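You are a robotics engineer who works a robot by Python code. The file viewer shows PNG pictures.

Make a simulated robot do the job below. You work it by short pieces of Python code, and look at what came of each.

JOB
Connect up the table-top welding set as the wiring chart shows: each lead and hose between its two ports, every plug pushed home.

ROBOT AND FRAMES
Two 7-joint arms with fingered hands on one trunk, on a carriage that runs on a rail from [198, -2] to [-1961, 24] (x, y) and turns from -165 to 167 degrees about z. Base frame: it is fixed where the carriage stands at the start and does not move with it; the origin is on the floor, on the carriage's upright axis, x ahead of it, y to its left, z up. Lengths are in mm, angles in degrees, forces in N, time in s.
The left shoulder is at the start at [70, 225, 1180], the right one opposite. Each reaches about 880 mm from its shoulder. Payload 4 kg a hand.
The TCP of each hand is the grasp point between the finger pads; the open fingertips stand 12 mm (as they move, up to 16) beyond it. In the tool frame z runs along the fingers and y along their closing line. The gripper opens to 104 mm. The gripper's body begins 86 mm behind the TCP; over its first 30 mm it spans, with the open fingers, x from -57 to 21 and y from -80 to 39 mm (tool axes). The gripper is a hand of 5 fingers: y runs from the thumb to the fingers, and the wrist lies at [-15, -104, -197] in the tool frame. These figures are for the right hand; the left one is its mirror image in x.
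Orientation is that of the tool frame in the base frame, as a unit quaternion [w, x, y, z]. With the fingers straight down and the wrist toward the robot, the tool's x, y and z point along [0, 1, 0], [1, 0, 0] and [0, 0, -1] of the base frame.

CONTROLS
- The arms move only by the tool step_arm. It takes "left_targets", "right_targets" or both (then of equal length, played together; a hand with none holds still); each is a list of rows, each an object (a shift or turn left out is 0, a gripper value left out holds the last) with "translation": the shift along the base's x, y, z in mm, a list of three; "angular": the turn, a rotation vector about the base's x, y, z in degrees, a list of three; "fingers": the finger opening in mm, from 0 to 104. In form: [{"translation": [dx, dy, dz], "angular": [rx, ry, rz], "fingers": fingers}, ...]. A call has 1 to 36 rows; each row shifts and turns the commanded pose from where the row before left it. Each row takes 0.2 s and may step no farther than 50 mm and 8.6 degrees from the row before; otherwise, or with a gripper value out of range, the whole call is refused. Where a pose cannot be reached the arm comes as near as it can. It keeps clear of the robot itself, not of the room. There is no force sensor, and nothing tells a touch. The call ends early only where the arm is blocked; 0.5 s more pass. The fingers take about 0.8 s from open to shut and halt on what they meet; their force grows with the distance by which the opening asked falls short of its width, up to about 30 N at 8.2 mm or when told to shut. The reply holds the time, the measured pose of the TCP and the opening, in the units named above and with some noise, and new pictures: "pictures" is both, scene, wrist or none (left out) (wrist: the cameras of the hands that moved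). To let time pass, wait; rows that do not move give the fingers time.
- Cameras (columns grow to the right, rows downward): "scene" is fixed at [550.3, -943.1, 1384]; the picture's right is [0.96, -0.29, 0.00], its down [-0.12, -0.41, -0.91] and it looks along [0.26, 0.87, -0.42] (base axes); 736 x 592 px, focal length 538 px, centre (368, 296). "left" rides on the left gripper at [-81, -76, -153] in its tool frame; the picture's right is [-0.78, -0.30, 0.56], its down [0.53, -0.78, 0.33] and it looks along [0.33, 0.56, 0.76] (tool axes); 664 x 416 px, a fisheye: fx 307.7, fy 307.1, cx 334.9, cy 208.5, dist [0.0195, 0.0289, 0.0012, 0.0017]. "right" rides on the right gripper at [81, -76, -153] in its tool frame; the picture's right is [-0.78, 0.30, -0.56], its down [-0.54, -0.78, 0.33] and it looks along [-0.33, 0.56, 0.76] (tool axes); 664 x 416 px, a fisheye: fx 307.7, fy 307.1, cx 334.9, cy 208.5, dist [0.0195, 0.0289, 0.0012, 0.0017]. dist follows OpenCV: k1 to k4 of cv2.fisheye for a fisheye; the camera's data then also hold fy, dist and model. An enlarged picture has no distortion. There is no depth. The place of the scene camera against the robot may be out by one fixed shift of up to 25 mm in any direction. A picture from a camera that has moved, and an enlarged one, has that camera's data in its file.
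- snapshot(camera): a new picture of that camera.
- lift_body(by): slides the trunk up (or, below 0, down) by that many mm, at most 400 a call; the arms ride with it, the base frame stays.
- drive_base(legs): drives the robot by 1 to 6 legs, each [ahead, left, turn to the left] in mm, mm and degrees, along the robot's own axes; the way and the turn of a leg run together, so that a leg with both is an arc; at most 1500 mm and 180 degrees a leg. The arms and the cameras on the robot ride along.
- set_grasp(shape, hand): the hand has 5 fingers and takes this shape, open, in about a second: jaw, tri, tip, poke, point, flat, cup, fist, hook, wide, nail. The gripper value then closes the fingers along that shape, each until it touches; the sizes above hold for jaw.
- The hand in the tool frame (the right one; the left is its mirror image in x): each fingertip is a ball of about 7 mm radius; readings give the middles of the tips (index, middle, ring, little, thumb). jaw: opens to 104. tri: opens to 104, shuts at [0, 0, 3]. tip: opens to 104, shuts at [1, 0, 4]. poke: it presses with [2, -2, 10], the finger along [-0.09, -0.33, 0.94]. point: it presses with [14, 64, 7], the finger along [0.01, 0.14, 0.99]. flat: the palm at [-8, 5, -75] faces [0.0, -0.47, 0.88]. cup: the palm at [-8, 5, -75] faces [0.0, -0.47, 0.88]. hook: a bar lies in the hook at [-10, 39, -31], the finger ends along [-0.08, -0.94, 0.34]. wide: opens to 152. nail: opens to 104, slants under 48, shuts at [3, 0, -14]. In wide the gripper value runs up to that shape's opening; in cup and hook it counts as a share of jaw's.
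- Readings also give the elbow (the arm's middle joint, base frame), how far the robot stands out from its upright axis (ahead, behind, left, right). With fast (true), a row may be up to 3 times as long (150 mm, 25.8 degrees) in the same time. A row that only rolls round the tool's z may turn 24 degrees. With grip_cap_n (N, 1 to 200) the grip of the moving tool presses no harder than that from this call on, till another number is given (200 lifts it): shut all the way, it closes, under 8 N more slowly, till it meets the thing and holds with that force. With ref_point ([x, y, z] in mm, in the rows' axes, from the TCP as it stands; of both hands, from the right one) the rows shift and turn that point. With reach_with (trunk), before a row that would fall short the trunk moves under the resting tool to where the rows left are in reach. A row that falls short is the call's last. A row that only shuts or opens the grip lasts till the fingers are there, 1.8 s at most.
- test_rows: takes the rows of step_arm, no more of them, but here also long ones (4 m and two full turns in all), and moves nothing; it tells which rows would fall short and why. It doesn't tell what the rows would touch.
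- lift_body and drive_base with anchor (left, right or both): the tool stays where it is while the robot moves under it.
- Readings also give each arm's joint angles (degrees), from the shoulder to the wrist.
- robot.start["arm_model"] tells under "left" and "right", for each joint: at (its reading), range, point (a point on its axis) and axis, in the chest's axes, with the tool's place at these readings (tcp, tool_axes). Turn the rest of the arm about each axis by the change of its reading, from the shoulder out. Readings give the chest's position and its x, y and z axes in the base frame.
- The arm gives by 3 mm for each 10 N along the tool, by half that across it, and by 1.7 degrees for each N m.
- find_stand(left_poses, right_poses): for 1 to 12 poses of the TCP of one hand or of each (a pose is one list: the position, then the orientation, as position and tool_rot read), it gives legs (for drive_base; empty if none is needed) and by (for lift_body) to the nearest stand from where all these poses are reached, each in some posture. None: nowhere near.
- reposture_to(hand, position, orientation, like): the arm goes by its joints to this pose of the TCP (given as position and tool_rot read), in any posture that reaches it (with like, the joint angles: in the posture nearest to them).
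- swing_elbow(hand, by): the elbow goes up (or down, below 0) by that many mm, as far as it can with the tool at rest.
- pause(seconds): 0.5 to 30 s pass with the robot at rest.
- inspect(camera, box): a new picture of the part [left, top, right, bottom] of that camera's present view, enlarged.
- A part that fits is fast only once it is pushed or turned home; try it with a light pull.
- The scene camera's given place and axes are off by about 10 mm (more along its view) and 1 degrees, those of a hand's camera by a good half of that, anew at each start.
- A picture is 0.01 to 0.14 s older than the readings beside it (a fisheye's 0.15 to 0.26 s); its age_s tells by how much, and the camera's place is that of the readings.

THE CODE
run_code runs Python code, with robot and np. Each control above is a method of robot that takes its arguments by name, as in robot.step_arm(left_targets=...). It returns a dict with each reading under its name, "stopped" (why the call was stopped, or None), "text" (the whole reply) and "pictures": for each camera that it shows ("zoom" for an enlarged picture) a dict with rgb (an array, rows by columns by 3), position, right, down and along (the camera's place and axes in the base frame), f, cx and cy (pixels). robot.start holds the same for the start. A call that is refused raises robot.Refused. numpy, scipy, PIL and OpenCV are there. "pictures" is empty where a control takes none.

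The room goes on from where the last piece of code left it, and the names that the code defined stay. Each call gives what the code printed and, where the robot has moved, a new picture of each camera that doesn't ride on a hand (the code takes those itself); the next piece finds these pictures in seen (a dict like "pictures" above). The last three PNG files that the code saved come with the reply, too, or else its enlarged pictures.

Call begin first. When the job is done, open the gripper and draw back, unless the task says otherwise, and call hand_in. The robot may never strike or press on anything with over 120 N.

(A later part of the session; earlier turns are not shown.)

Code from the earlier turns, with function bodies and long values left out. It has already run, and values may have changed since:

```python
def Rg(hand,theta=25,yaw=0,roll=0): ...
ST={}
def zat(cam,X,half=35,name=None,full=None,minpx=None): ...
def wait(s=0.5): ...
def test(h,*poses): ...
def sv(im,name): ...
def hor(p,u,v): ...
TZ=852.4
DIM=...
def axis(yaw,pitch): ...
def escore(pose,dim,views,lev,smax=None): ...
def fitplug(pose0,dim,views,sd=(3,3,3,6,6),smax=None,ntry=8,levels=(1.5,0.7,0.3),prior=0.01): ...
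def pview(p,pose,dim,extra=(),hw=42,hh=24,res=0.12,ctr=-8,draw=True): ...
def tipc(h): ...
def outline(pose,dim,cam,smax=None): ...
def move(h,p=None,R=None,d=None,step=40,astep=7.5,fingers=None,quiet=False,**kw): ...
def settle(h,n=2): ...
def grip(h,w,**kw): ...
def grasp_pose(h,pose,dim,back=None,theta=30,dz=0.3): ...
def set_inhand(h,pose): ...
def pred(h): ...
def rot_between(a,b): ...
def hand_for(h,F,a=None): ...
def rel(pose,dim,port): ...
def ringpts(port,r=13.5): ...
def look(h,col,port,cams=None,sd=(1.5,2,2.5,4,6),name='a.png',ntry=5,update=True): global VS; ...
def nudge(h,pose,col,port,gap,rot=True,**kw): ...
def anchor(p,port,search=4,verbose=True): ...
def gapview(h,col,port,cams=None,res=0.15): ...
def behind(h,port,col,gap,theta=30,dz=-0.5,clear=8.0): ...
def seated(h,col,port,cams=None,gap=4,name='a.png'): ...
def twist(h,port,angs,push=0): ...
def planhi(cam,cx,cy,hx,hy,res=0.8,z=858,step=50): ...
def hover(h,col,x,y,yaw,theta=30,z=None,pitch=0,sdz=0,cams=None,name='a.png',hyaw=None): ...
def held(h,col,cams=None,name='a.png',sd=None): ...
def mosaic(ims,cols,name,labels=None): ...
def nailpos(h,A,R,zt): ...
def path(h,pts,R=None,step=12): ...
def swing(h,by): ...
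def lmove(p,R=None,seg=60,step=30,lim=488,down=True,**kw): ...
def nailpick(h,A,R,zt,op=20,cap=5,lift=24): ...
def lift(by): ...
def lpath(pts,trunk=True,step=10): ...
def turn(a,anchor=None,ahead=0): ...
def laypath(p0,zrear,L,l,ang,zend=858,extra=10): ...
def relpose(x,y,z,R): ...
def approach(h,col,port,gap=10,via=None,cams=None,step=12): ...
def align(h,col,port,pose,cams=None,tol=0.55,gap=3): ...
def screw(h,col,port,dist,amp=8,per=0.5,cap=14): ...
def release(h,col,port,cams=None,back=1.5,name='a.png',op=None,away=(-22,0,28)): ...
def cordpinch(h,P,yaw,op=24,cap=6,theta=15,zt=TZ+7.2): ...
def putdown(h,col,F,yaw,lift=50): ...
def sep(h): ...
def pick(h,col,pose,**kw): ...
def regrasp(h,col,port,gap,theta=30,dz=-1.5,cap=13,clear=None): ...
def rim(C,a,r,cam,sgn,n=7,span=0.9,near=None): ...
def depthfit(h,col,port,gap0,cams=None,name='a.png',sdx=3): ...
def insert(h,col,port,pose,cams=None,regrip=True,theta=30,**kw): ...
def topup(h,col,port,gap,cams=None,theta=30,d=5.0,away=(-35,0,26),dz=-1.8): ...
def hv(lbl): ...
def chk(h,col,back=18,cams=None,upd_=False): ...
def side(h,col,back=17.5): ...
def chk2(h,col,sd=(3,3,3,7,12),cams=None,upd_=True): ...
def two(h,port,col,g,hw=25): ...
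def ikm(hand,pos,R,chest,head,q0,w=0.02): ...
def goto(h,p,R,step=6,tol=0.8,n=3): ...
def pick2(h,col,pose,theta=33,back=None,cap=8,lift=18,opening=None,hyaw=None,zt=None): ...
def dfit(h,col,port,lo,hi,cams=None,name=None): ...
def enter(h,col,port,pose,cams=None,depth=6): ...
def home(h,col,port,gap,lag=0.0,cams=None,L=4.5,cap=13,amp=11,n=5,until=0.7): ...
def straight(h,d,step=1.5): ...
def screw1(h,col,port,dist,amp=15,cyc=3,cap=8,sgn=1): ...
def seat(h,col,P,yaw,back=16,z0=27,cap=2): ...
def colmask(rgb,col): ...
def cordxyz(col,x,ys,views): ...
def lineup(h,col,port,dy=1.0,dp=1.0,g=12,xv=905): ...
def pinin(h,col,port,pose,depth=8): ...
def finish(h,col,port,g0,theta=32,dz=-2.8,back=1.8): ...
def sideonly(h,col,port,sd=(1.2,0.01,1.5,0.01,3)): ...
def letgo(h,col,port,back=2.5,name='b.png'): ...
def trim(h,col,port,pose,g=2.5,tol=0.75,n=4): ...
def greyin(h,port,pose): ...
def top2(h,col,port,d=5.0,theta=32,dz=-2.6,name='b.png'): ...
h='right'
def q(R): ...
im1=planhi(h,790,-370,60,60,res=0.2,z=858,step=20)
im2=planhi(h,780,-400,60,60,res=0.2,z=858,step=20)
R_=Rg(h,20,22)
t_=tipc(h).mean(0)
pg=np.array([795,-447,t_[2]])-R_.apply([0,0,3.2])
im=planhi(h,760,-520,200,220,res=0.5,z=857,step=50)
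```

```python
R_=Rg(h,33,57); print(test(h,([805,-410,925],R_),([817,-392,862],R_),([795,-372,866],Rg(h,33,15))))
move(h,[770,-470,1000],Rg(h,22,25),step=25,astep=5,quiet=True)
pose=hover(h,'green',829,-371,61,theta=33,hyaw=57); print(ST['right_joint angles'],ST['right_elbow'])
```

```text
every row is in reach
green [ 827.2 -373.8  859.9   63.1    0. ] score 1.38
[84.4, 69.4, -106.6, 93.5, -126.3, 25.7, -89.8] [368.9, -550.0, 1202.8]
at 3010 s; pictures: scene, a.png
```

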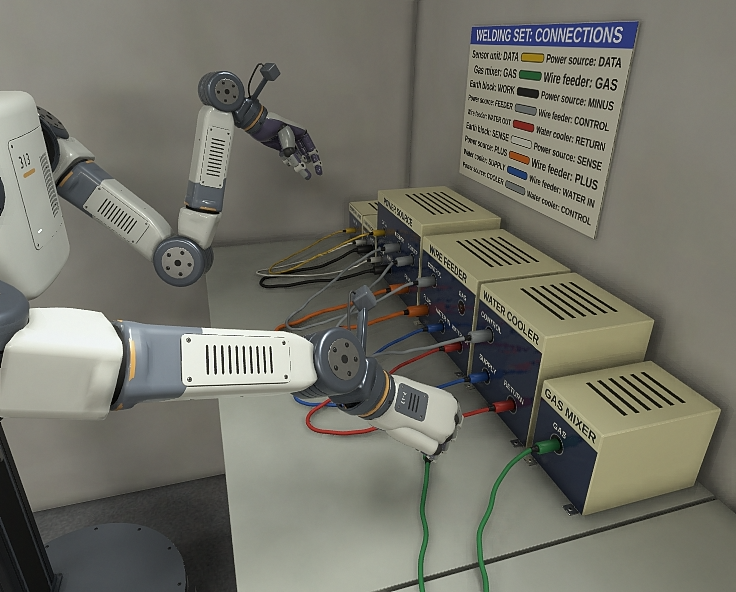

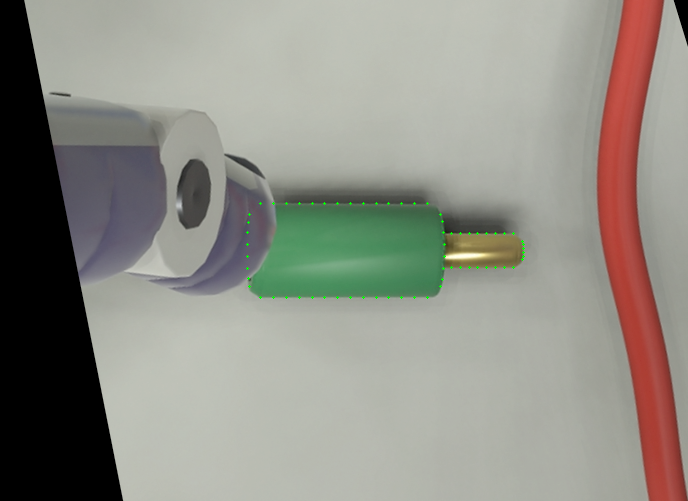

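```python
ok=pick2(h,'green',pose,theta=33,back=22,cap=6,opening=23,lift=3,hyaw=61)
if ok:
    R_=Rg(h,33,16); p1=np.array([785,-378,TZ+11])-R_.apply([0,0,3.2]); move(h,p1,R_,step=4,astep=2.5,quiet=True); print(sep(h),ST['right_joint angles'])
    ims=chk2(h,'green',sd=(3,3,2,9,8)); mosaic(ims,2,'b.png'); print(tipc(h))
    vs=[zat('scene',[790,-325,870],60),zat(h,[790,-325,870],60)]
    for x in (765,775,785,795,805,815): print(x,cordxyz('red',x,(-350,-295),vs))
```

```text
at grasp, err [-0.6 -1.6  1. ]
width 17.8 [[1.1, 12.8, 3.0], [1.1, -13.8, 2.1]]
width 15.6 [[1.3, 12.0, 2.8], [1.0, -13.2, 1.9]]
lifted; sep 25.6 True
23.6 [63.6, 57.3, -89.9, 103.1, -159.9, 73.5, -33.5]
fit [ 807.4 -370.1  864.1   18.5   -0.7] moved in hand [ 0.6 -0.  -0.2 -0.1 -0.4] sep 23.6 1.1
[[ 787.8 -388.5  865.1]
 [ 782.  -365.6  864. ]]
765 (array([ 765., -350.,    1.]), np.float64(0.0))
775 (array([ 775., -350.,    1.]), np.float64(0.0))
785 (array([ 785., -350.,    1.]), np.float64(0.0))
795 (array([ 795., -350.,    1.]), np.float64(0.0))
805 (array([ 805. , -333.5,   20.5]), np.float64(162.87770918919705))
815 (array([ 815. , -340.5,   22. ]), np.float64(142.82948875427246))
at 3030 s; pictures: scene, b.png
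```

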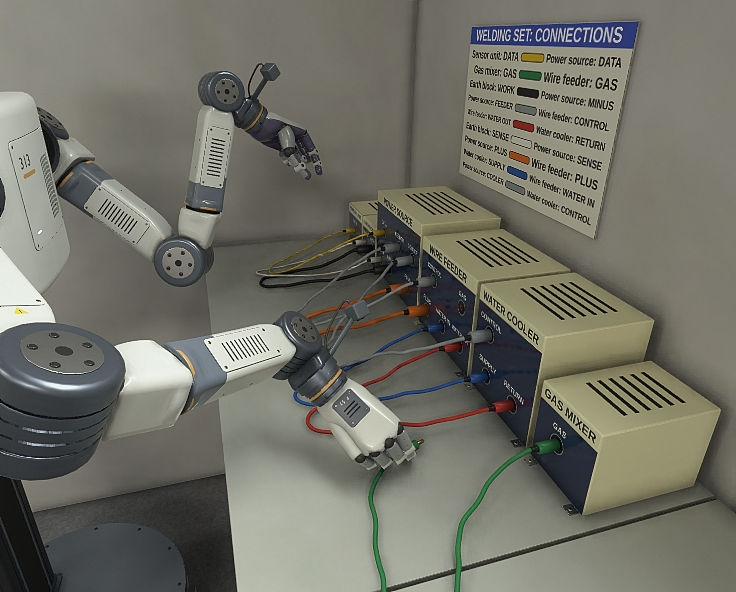

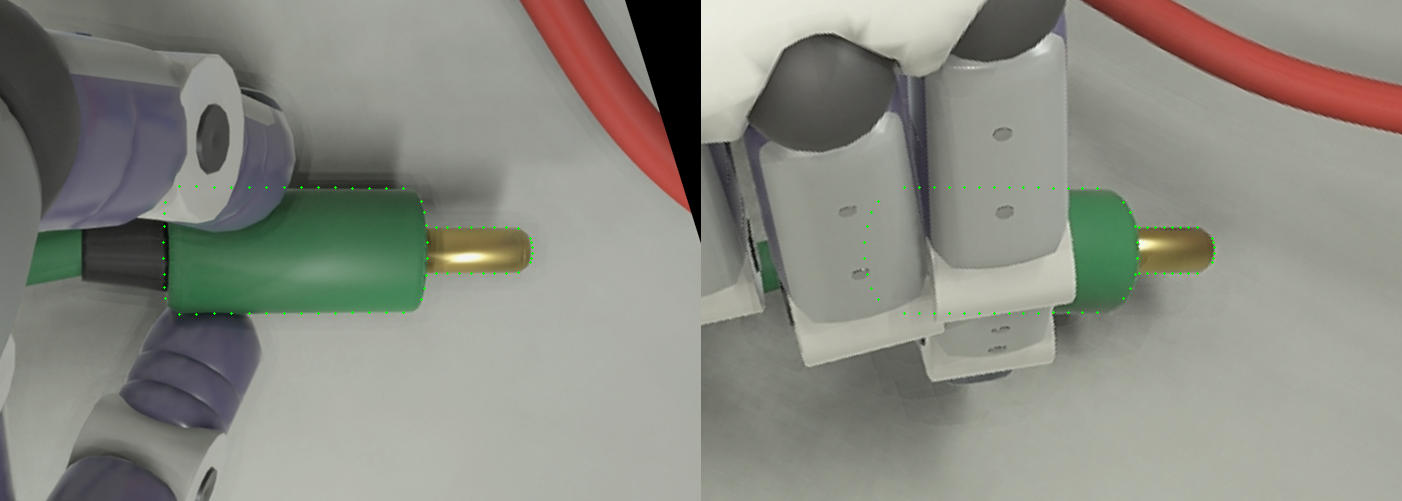

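```python
im=planhi(h,790,-340,45,45,res=0.12,z=TZ+18,step=10); sv(im,'a.png')
```

```text
at 3030 s; pictures: a.png
```

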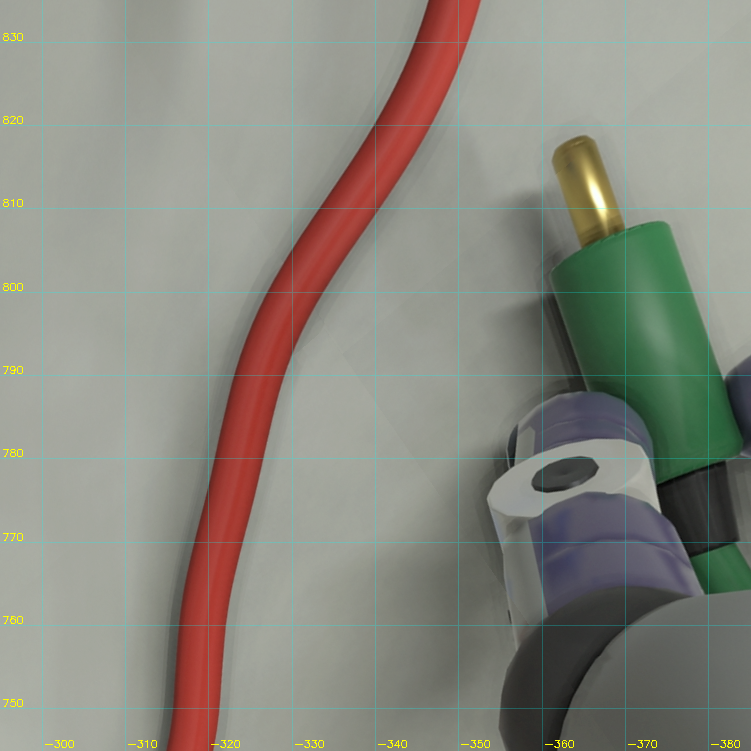

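```python
straight(h,[0,0,25],4)
def cpt(b=22):
    c=pred(h); return c[:3]-axis(*c[3:5])*b
d=np.array([782,-324,0])-cpt(); d[2]=0
move(h,d=d,step=5,quiet=True); settle(h,3); C=cpt(); print(C,sep(h),ST['right_joint angles'])
straight(h,[782-C[0],-324-C[1],-4],2); C=cpt(); print(C)
straight(h,[(782-C[0])*0.7,(-324-C[1])*0.7,TZ+14.3-C[2]],2); print(cpt(),tipc(h).mean(0))
c=pred(h); v=zat(h,cpt(16),45); mosaic([pview(v,c,DIM['green'],hw=45,hh=30,res=0.12,ctr=-12),side(h,'green')],2,'a.png')
```

```text
moved [ 0.4 -0.6 25. ] sep 24.3
[ 781.9 -324.6  888.7] 22.700000000000003 [65.0, 52.7, -88.6, 108.2, -158.7, 83.3, -32.2]
moved [ 0.8  2.6 -3.3] sep 22.7
[ 782.7 -321.9  885.4]
moved [ -1.4  -2.3 -18.5] sep 22.7
[ 781.3 -324.2  867. ] [ 779.5 -325.   867.1]
at 3042 s; pictures: scene, a.png
```

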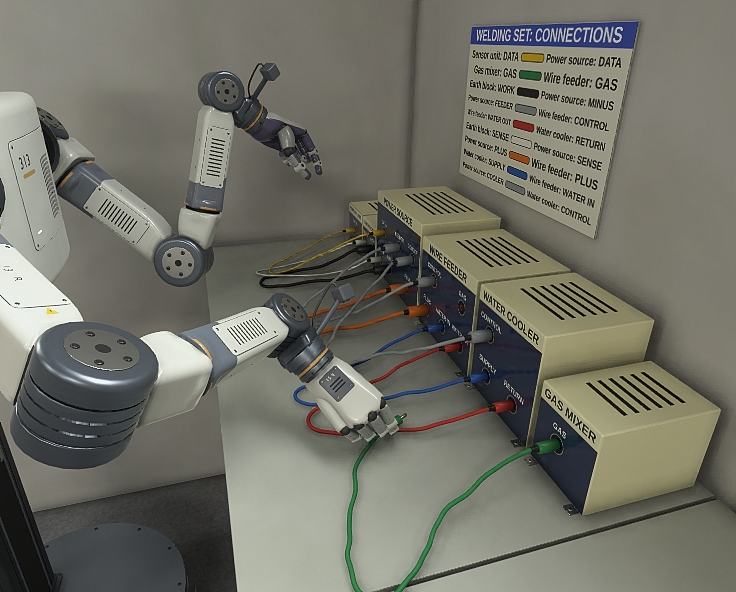

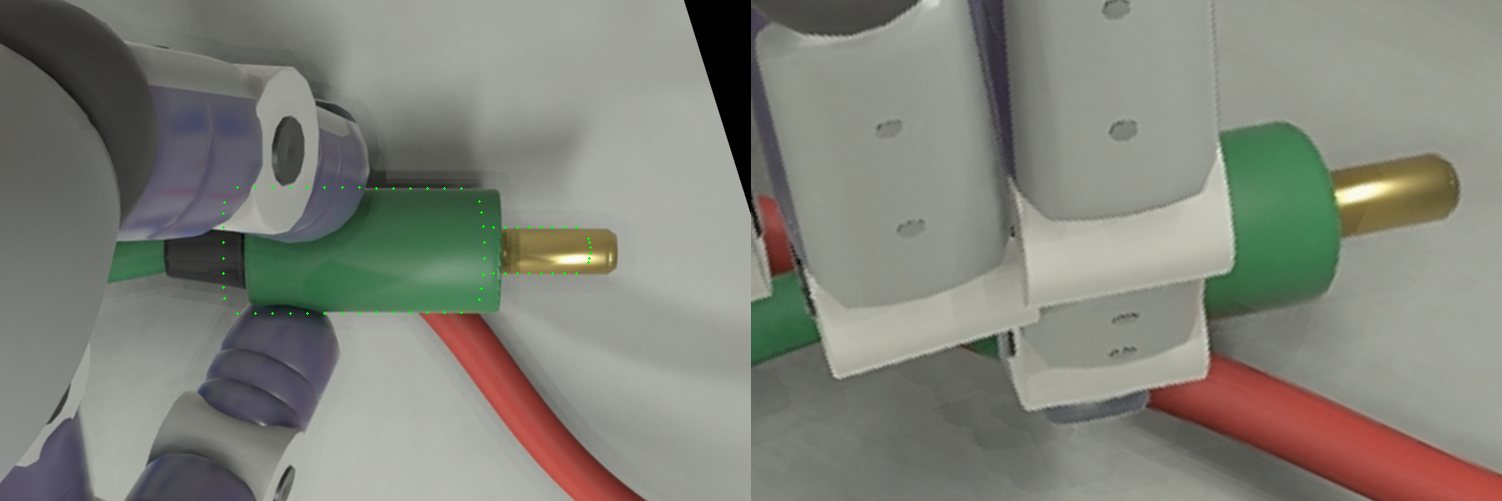

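```python
a_=axis(18,0); grip(h,0,grip_cap_n=1.5); straight(h,a_*3.0+[0,0,-7.8],1.0); print(tipc(h))
c=pred(h); v=zat(h,cpt(16),45); im1=[pview(v,c,DIM['green'],hw=45,hh=30,res=0.12,ctr=-12),side(h,'green')]
mosaic(im1,2,'a.png')
```

```text
width 13.4 [[0.4, 11.9, 5.3], [0.3, -13.1, 1.9]]
moved [ 2.5  2.4 -5.7] sep 25.7
[[ 785.4 -335.9  860.2]
 [ 778.6 -311.1  861.7]]
at 3046 s; pictures: scene, a.png
```

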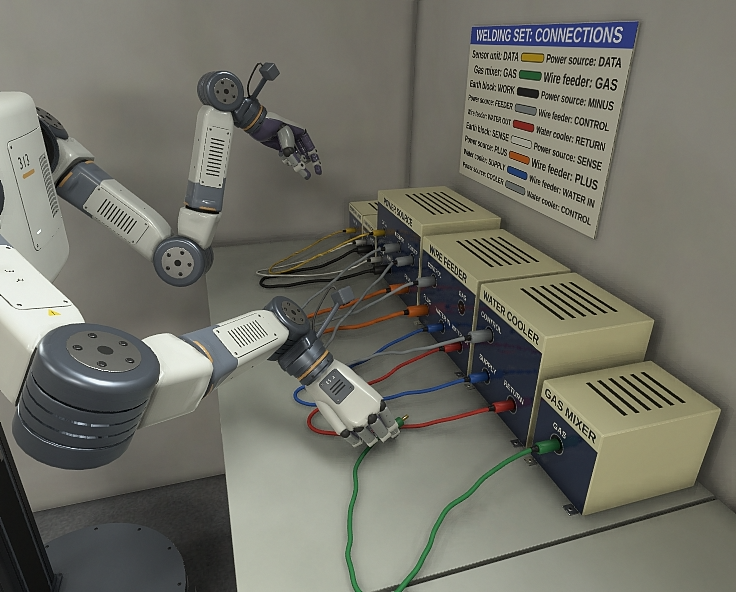

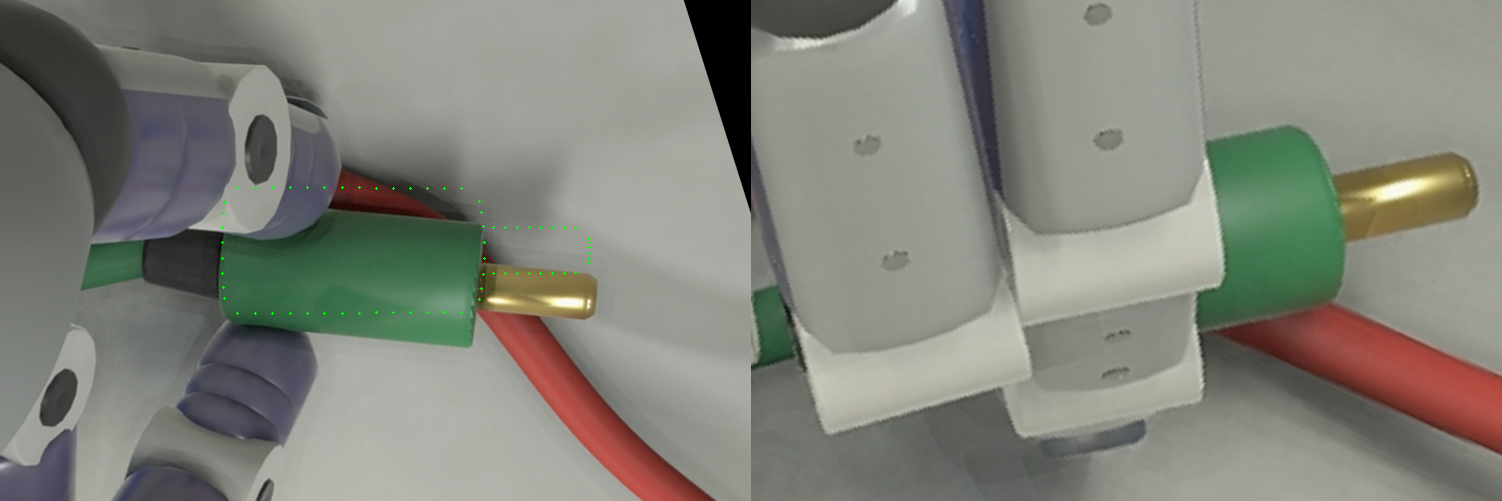

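```python
grip(h,0,grip_cap_n=6); settle(h); print(sep(h))
straight(h,[0,0,24],3)
c=pred(h); set_inhand(h,np.r_[c[:2]+[0,-3],c[2]+6,c[3]-4,12])
ims=chk2(h,'green',sd=(3,3,3,7,10)); mosaic(ims,2,'a.png'); print(tipc(h))
```

```text
width 9.5 [[1.4, 13.1, 4.4], [1.8, -12.2, 3.2]]
24.9
moved [ 0.5 -0.9 20.7] sep 23.6
fit [ 804.6 -315.4  885.6   24.    11.6] moved in hand [-0.5  4.2 -2.3  9.4 -0.4] sep 23.6 1.19
[[ 785.5 -335.4  881.6]
 [ 777.3 -313.3  880.8]]
at 3052 s; pictures: scene, a.png
```

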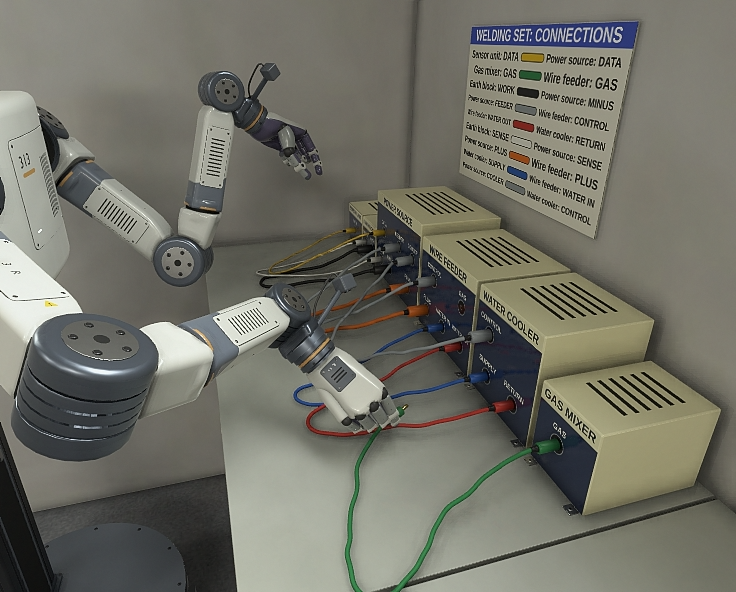

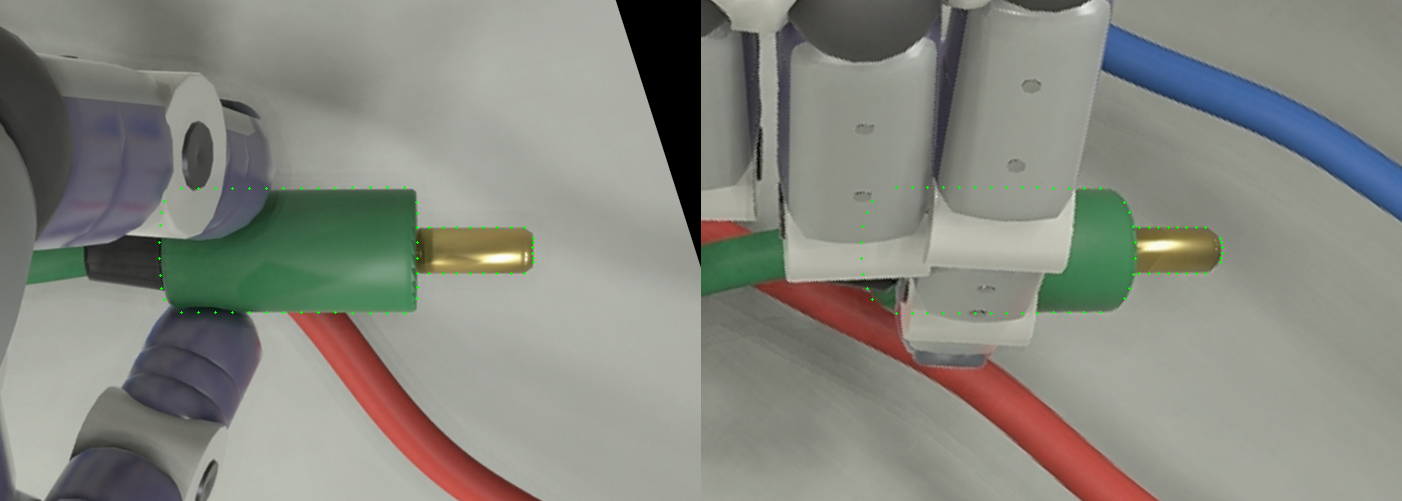

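```python
aa=axis(58,-18); J=np.array([790,-326,TZ+26.5]); F=J+aa*40
p1,R1=hand_for(h,F+[0,0,12],aa); p2,R2=hand_for(h,F,aa); print(F,p2,R2.apply([0,0,1]))
print(test(h,(p1,R1),(p2,R2),(p2,Rg(h,10,58))))
```

```text
[ 810.2 -293.7  866.5] [ 796.5 -313.1  878.5] [ 0.1  0.  -1. ]
every row is in reach
at 3052 s; pictures: scene
```

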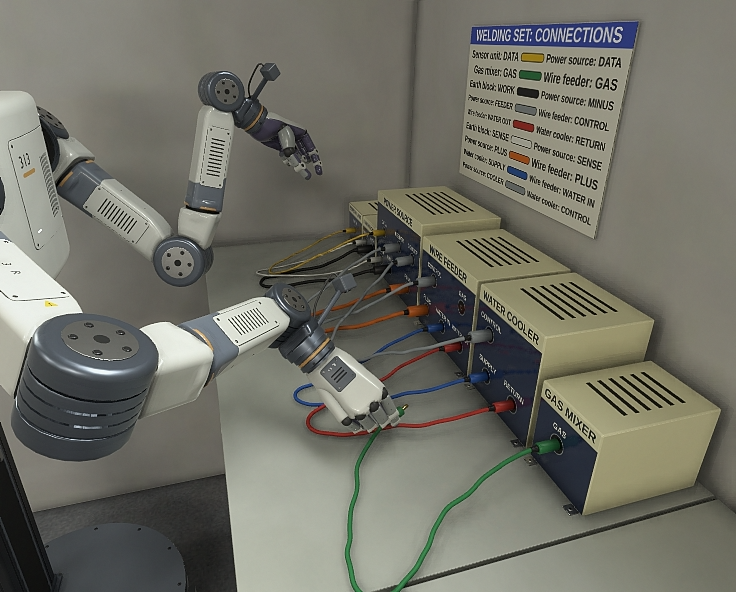

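```python
straight(h,[0,0,6],3)
move(h,p1,R1,step=4,astep=2.5,quiet=True); print(sep(h),ST['right_joint angles'])
ims=chk2(h,'green',sd=(2,2,2,5,7),cams=None); mosaic(ims,2,'a.png'); print(tipc(h))
im=planhi(h,800,-310,45,45,res=0.12,z=TZ+20,step=10); sv(im,'b.png')
```

```text
moved [-0.7  0.6  6.5] sep 22.5
22.5 [76.7, 47.8, -95.9, 98.2, -143.9, 75.4, -80.2]
fit [ 812.3 -294.3  879.4   54.4  -15. ] moved in hand [-0.9 -0.1  0.1 -3.4  3.2] sep 22.5 1.03
[[ 809.2 -320.3  888.6]
 [ 791.3 -306.8  887. ]]
at 3058 s; pictures: scene, a.png, b.png
```

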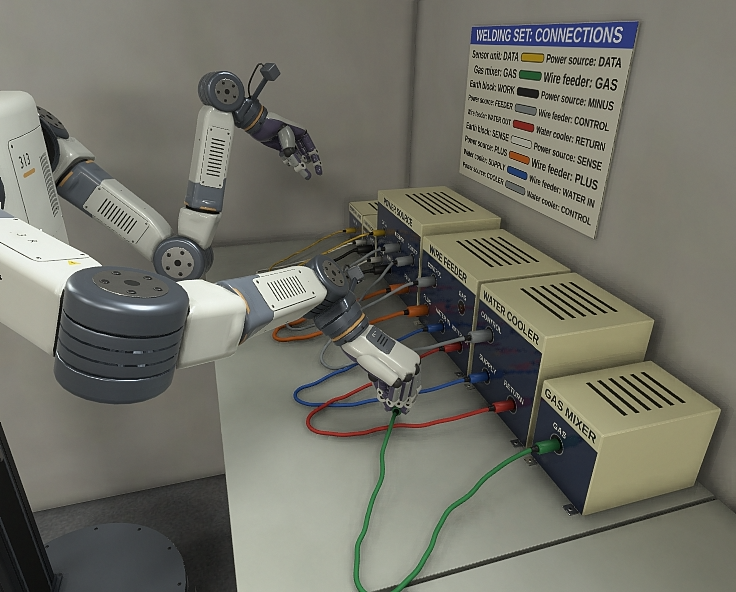

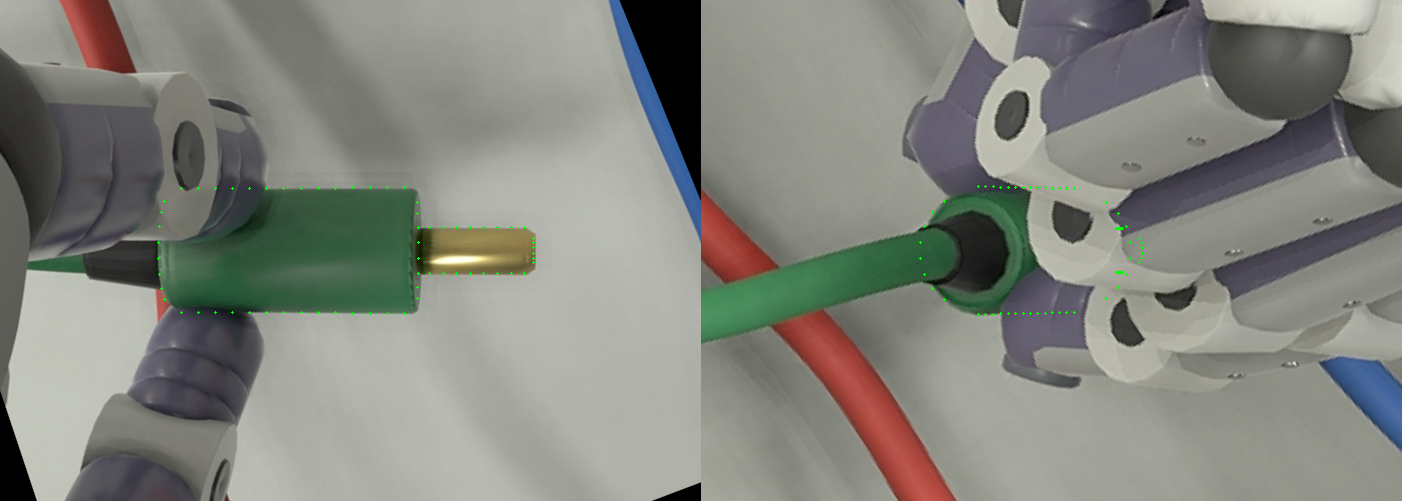

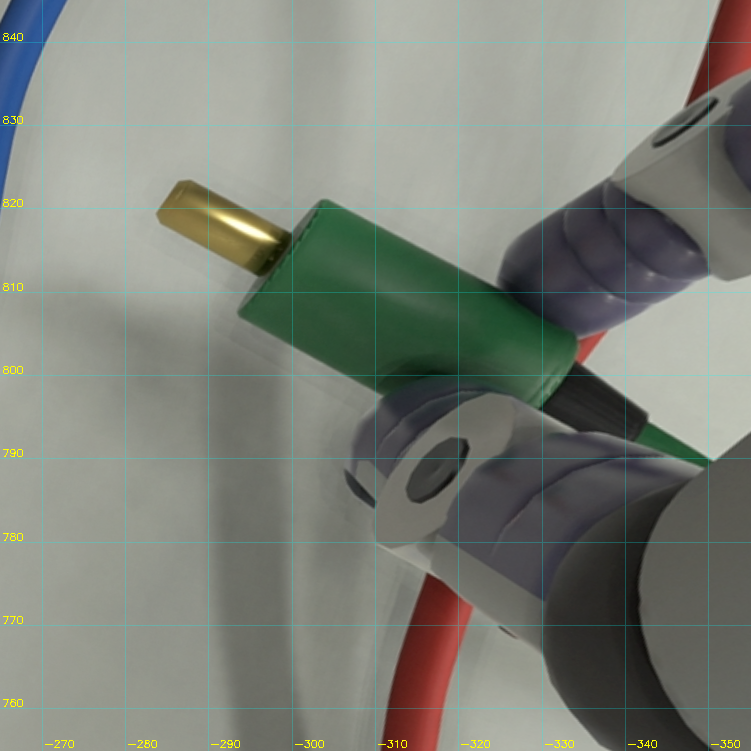

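```python
c=pred(h); aa=axis(c[3],-21); J=c[:3]-axis(*c[3:5])*40; J[2]=TZ+23.3; F=J+aa*40; print('pin tip z',(F+aa*14)[2]-TZ)
p2,R2=hand_for(h,F,aa); move(h,p2,R2,step=2.5,astep=1.5,quiet=True); settle(h); print(sep(h),pred(h))
c=pred(h); v=zat(h,cpt(16),45); ims=[pview(v,c,DIM['green'],hw=45,hh=30,res=0.12,ctr=-12),side(h,'green')]
grip(h,18); settle(h); print(sep(h),tipc(h))
v=zat(h,cpt(16),45); ims+=[pview(v,c,DIM['green'],hw=45,hh=30,res=0.12,ctr=-12),side(h,'green')]; mosaic(ims,2,'a.png')
```

```text
pin tip z 3.948130724553721
23.7 [ 810.2 -295.1  860.7   54.3  -20.8]
width 16.4 [[0.0, 15.6, 3.4], [-0.4, -17.2, 2.8]]
32.8 [[ 811.1 -323.2  873.1]
 [ 785.2 -303.2  871.2]]
at 3064 s; pictures: scene, a.png
```

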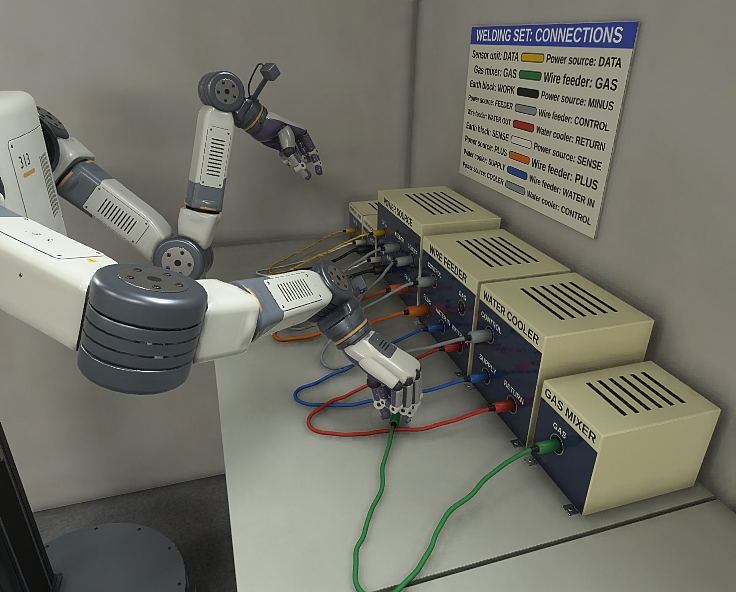

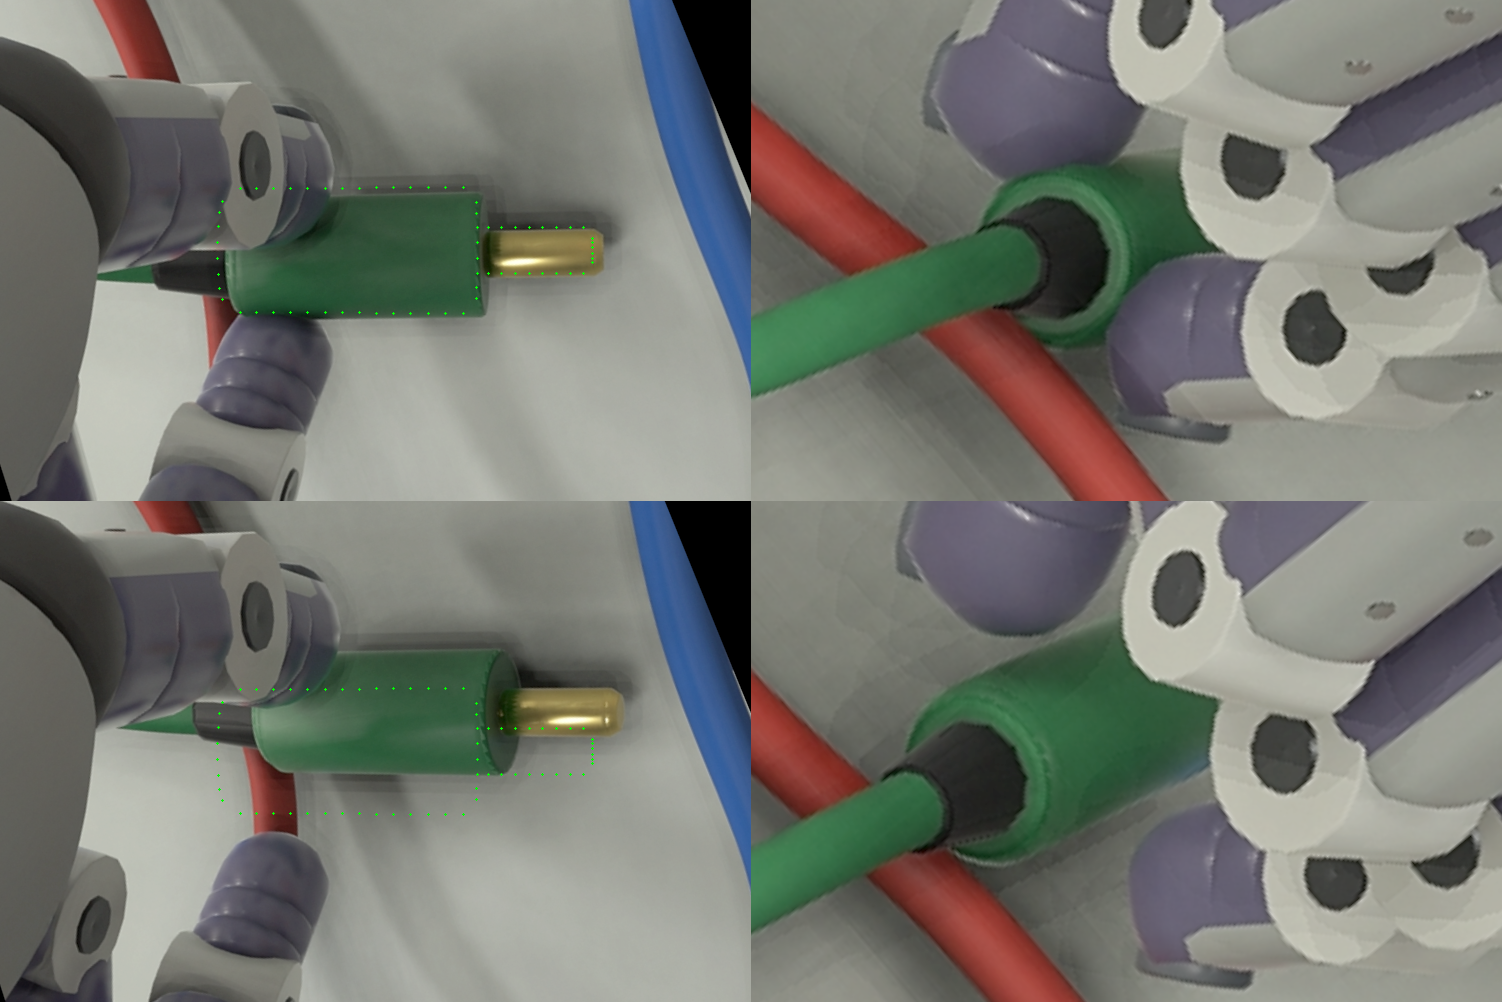

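```python
p0=np.array([810,-292,TZ+7.5,54,-8.]); vs=[zat(cc,[803,-303,862],42) for cc in(h,'scene')]
ps,s=fitplug(p0,DIM['green'],vs,sd=(2,2,0,4,6),ntry=10,levels=(2.0,1.0,0.5,0.3)); print(ps,s, 'z at 21',(ps[:3]-axis(*ps[3:5])*21)[2]-TZ)
mosaic([pview(v,ps,DIM['green'],hh=30) for v in vs],2,'a.png')
for x in (770,780,800,810,820): print(x,cordxyz('red',x,(-350,-295),vs))
```

```text
[ 807.8 -289.2  859.9   61.1   -4.9] 0.7865346328492667 z at 21 9.277447575866177
770 (array([ 770. , -314. ,    3.5]), np.float64(1.0))
780 (array([ 780., -350.,    1.]), np.float64(0.0))
800 (array([ 800. , -326.5,    6.5]), np.float64(127.57521942257881))
810 (array([ 810., -350.,    1.]), np.float64(0.0))
820 (array([ 820., -350.,    1.]), np.float64(0.0))
at 3064 s; pictures: a.png
```

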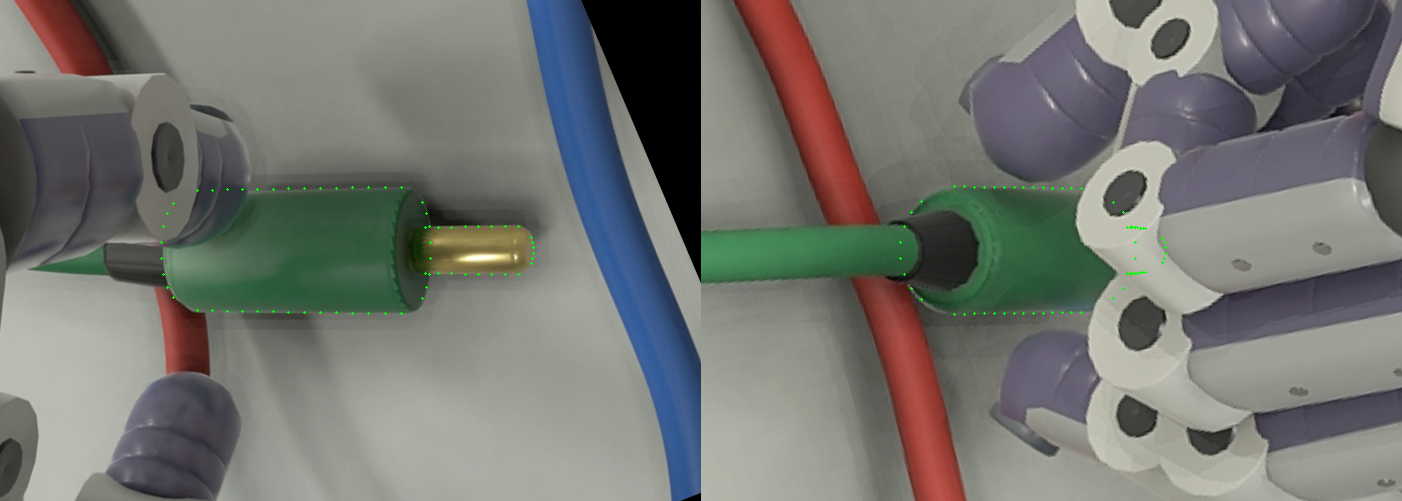

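```python
a_=axis(ps[3],ps[4]); G=ps[:3]-a_*20.5; R_=Rg(h,28,ps[3]-3); G[2]=TZ+6.4; pg=G-R_.apply([0,0,3.2])
move(h,d=[0,0,12],step=6,fingers=22,quiet=True)
print(test(h,(pg+[0,0,22],R_),(pg,R_),(pg+[0,-15,20],Rg(h,33,14))))
move(h,pg+[0,0,22],R_,step=6,astep=4,quiet=True); settle(h)
vs=[zat(cc,[803,-303,862],42) for cc in(h,)]
ps2,s=fitplug(ps,DIM['green'],vs,sd=(1.5,1.5,0,3,1),ntry=6,levels=(1.0,0.5,0.3)); print(ps2,s,ST['right_joint angles'])
mosaic([pview(v,ps2,DIM['green'],hh=30) for v in vs],1,'a.png')
```

```text
every row is in reach
[ 808.7 -291.5  859.9   61.4   -5.2] 1.2630314770075828 [68.4, 59.9, -91.0, 100.9, -146.3, 43.5, -75.5]
at 3068 s; pictures: scene, a.png
```

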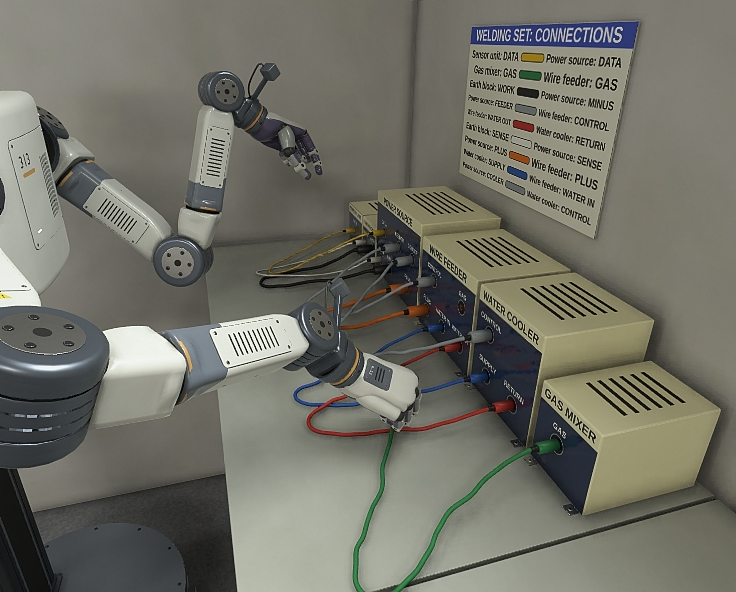

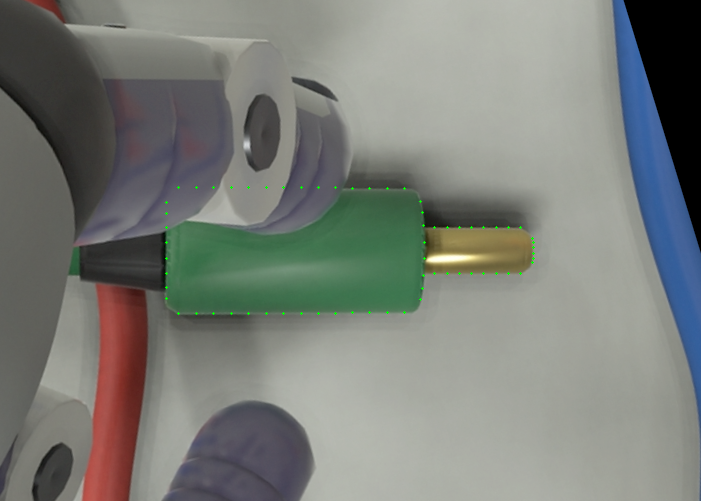

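```python
pose=ps2; ok=pick2(h,'green',pose,theta=28,back=20.5,cap=7,opening=22,lift=22,hyaw=60,zt=TZ+6.0)
ims=chk2(h,'green',sd=(2,2,2,5,7)); mosaic(ims,2,'a.png'); print(tipc(h),cpt(20.5))
```

```text
at grasp, err [ 0.4 -1.6  0.5]
width 19.1 [[-0.6, 17.2, 3.7], [0.0, -16.1, 2.4]]
width 9.4 [[0.8, 11.2, 3.4], [0.3, -14.7, 3.2]]
lifted; sep 26.3 True
fit [ 809.4 -289.7  880.3   61.2   -3.8] moved in hand [ 0.5  2.5 -0.1 -0.3  1.4] sep 26.3 0.75
[[ 810.7 -315.9  879.6]
 [ 787.2 -304.   880.5]] [ 799.6 -307.6  881.6]
at 3085 s; pictures: scene, a.png
```

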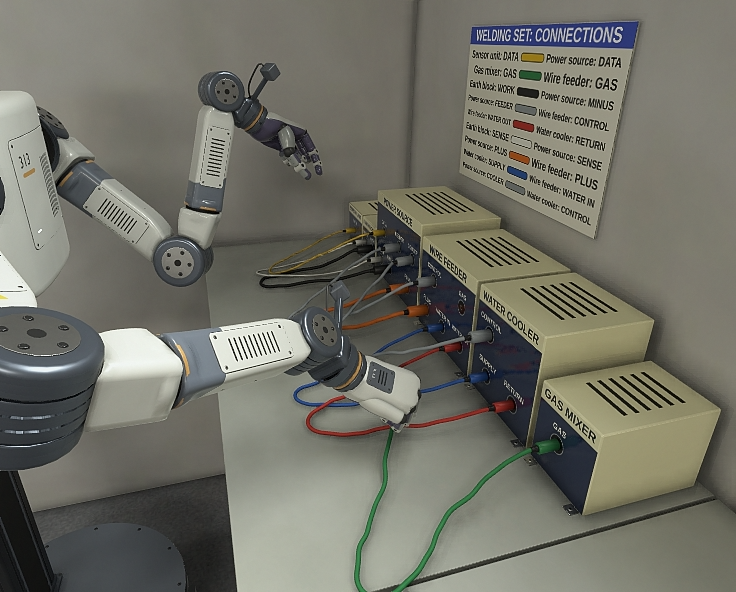

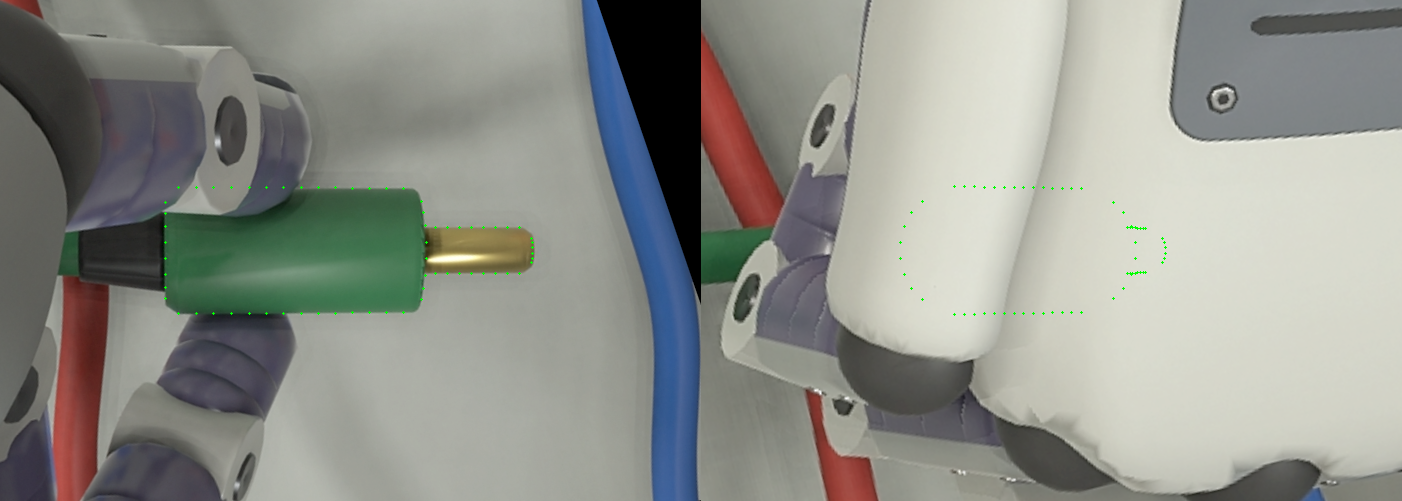

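```python
straight(h,[0,0,8],3); C=cpt(20.5); aa=axis(8,0)
p1,R1=hand_for(h,C+[0,-6,2]+aa*20.5,aa); move(h,p1,R1,step=4,astep=2.5,quiet=True); print(sep(h),ST['right_joint angles'])
ims=chk2(h,'green',sd=(2,2,2.5,5,7)); mosaic(ims,2,'a.png'); print(tipc(h),cpt(20.5))
```

```text
moved [1.7 0.5 7.5] sep 26.3
26.299999999999997 [64.2, 44.9, -84.5, 101.7, -156.6, 93.0, -29.3]
fit [ 817.9 -308.1  893.9   12.2    3. ] moved in hand [-1.3  0.1  2.1  4.3  3.3] sep 26.3 1.23
[[ 799.  -324.9  889.9]
 [ 794.4 -299.   890.6]] [ 797.9 -312.5  892.8]
at 3092 s; pictures: scene, a.png
```

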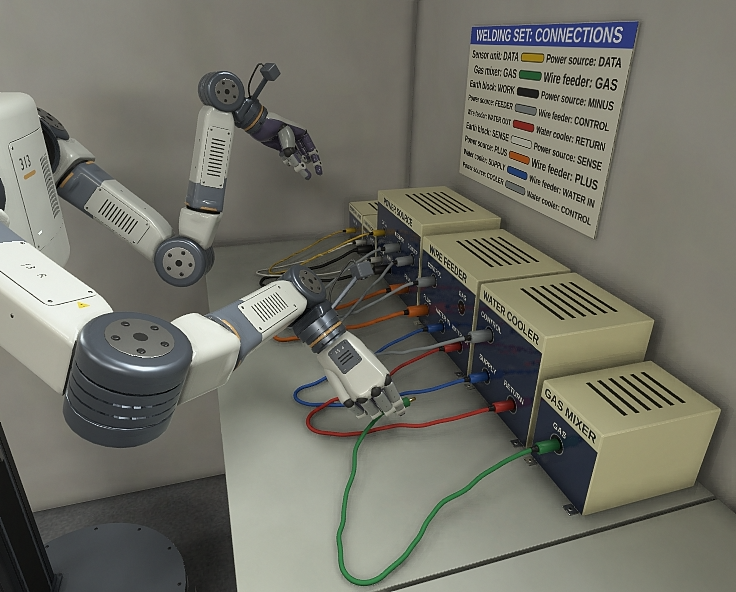

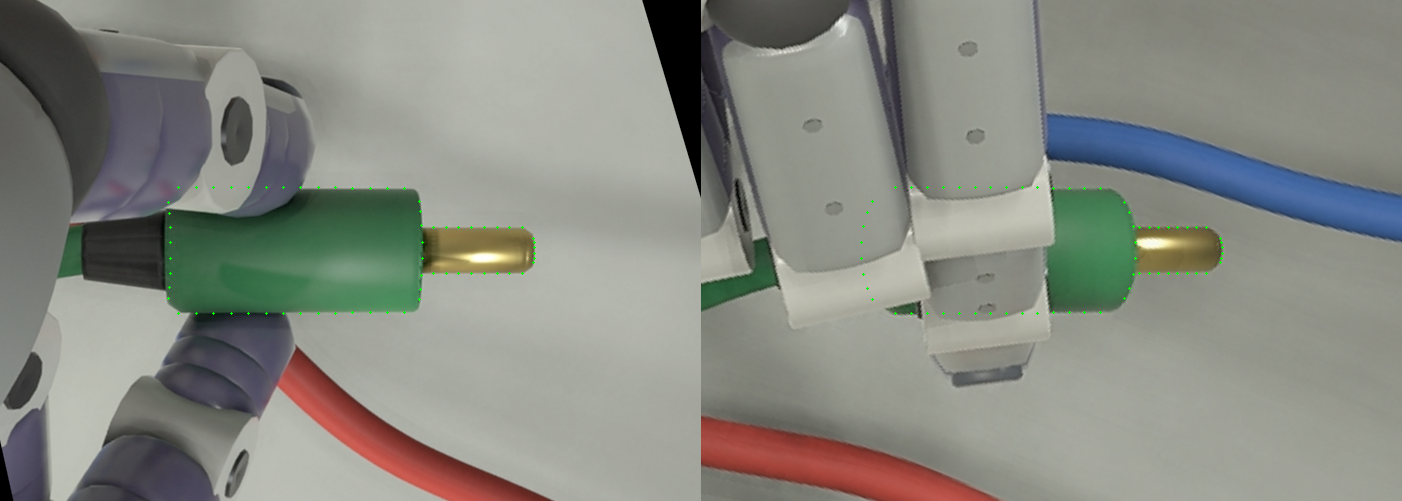

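```python
grip(h,0,grip_cap_n=12); settle(h); ims=chk2(h,'green',sd=(1.5,1.5,2,4,5)); print(tipc(h).mean(0),cpt(21.5))
p_,R_=hand_for(h,[835,-295,945],axis(8,0)); move(h,p_,R_,step=8,astep=2.5,quiet=True); print(sep(h))
chk2(h,'green',sd=(1.5,1.5,2,4,6)); robot.pause(seconds=2); ims+=chk2(h,'green',sd=(1.5,1.5,2,4,6)); print(tipc(h).mean(0),cpt(21.5)); mosaic(ims,2,'a.png')
```

```text
width 7.8 [[0.7, 11.6, 4.5], [0.8, -13.0, 2.9]]
fit [ 818.  -307.7  896.6   13.4   10.3] moved in hand [0.1 0.5 2.5 1.1 7.2] sep 25.0 1.24
[ 796.7 -311.4  890.5] [ 797.4 -312.5  892.7]
25.6
fit [ 835.5 -293.3  945.9   10.3    5.3] moved in hand [0.3 2.5 0.8 2.5 5.3] sep 25.6 1.07
fit [ 835.8 -293.9  945.6    8.7    4.3] moved in hand [ 0.4 -0.6 -0.4 -1.6 -1. ] sep 25.4 1.23
[ 813.  -297.4  943. ] [ 814.6 -297.2  944. ]
at 3102 s; pictures: scene, a.png
```

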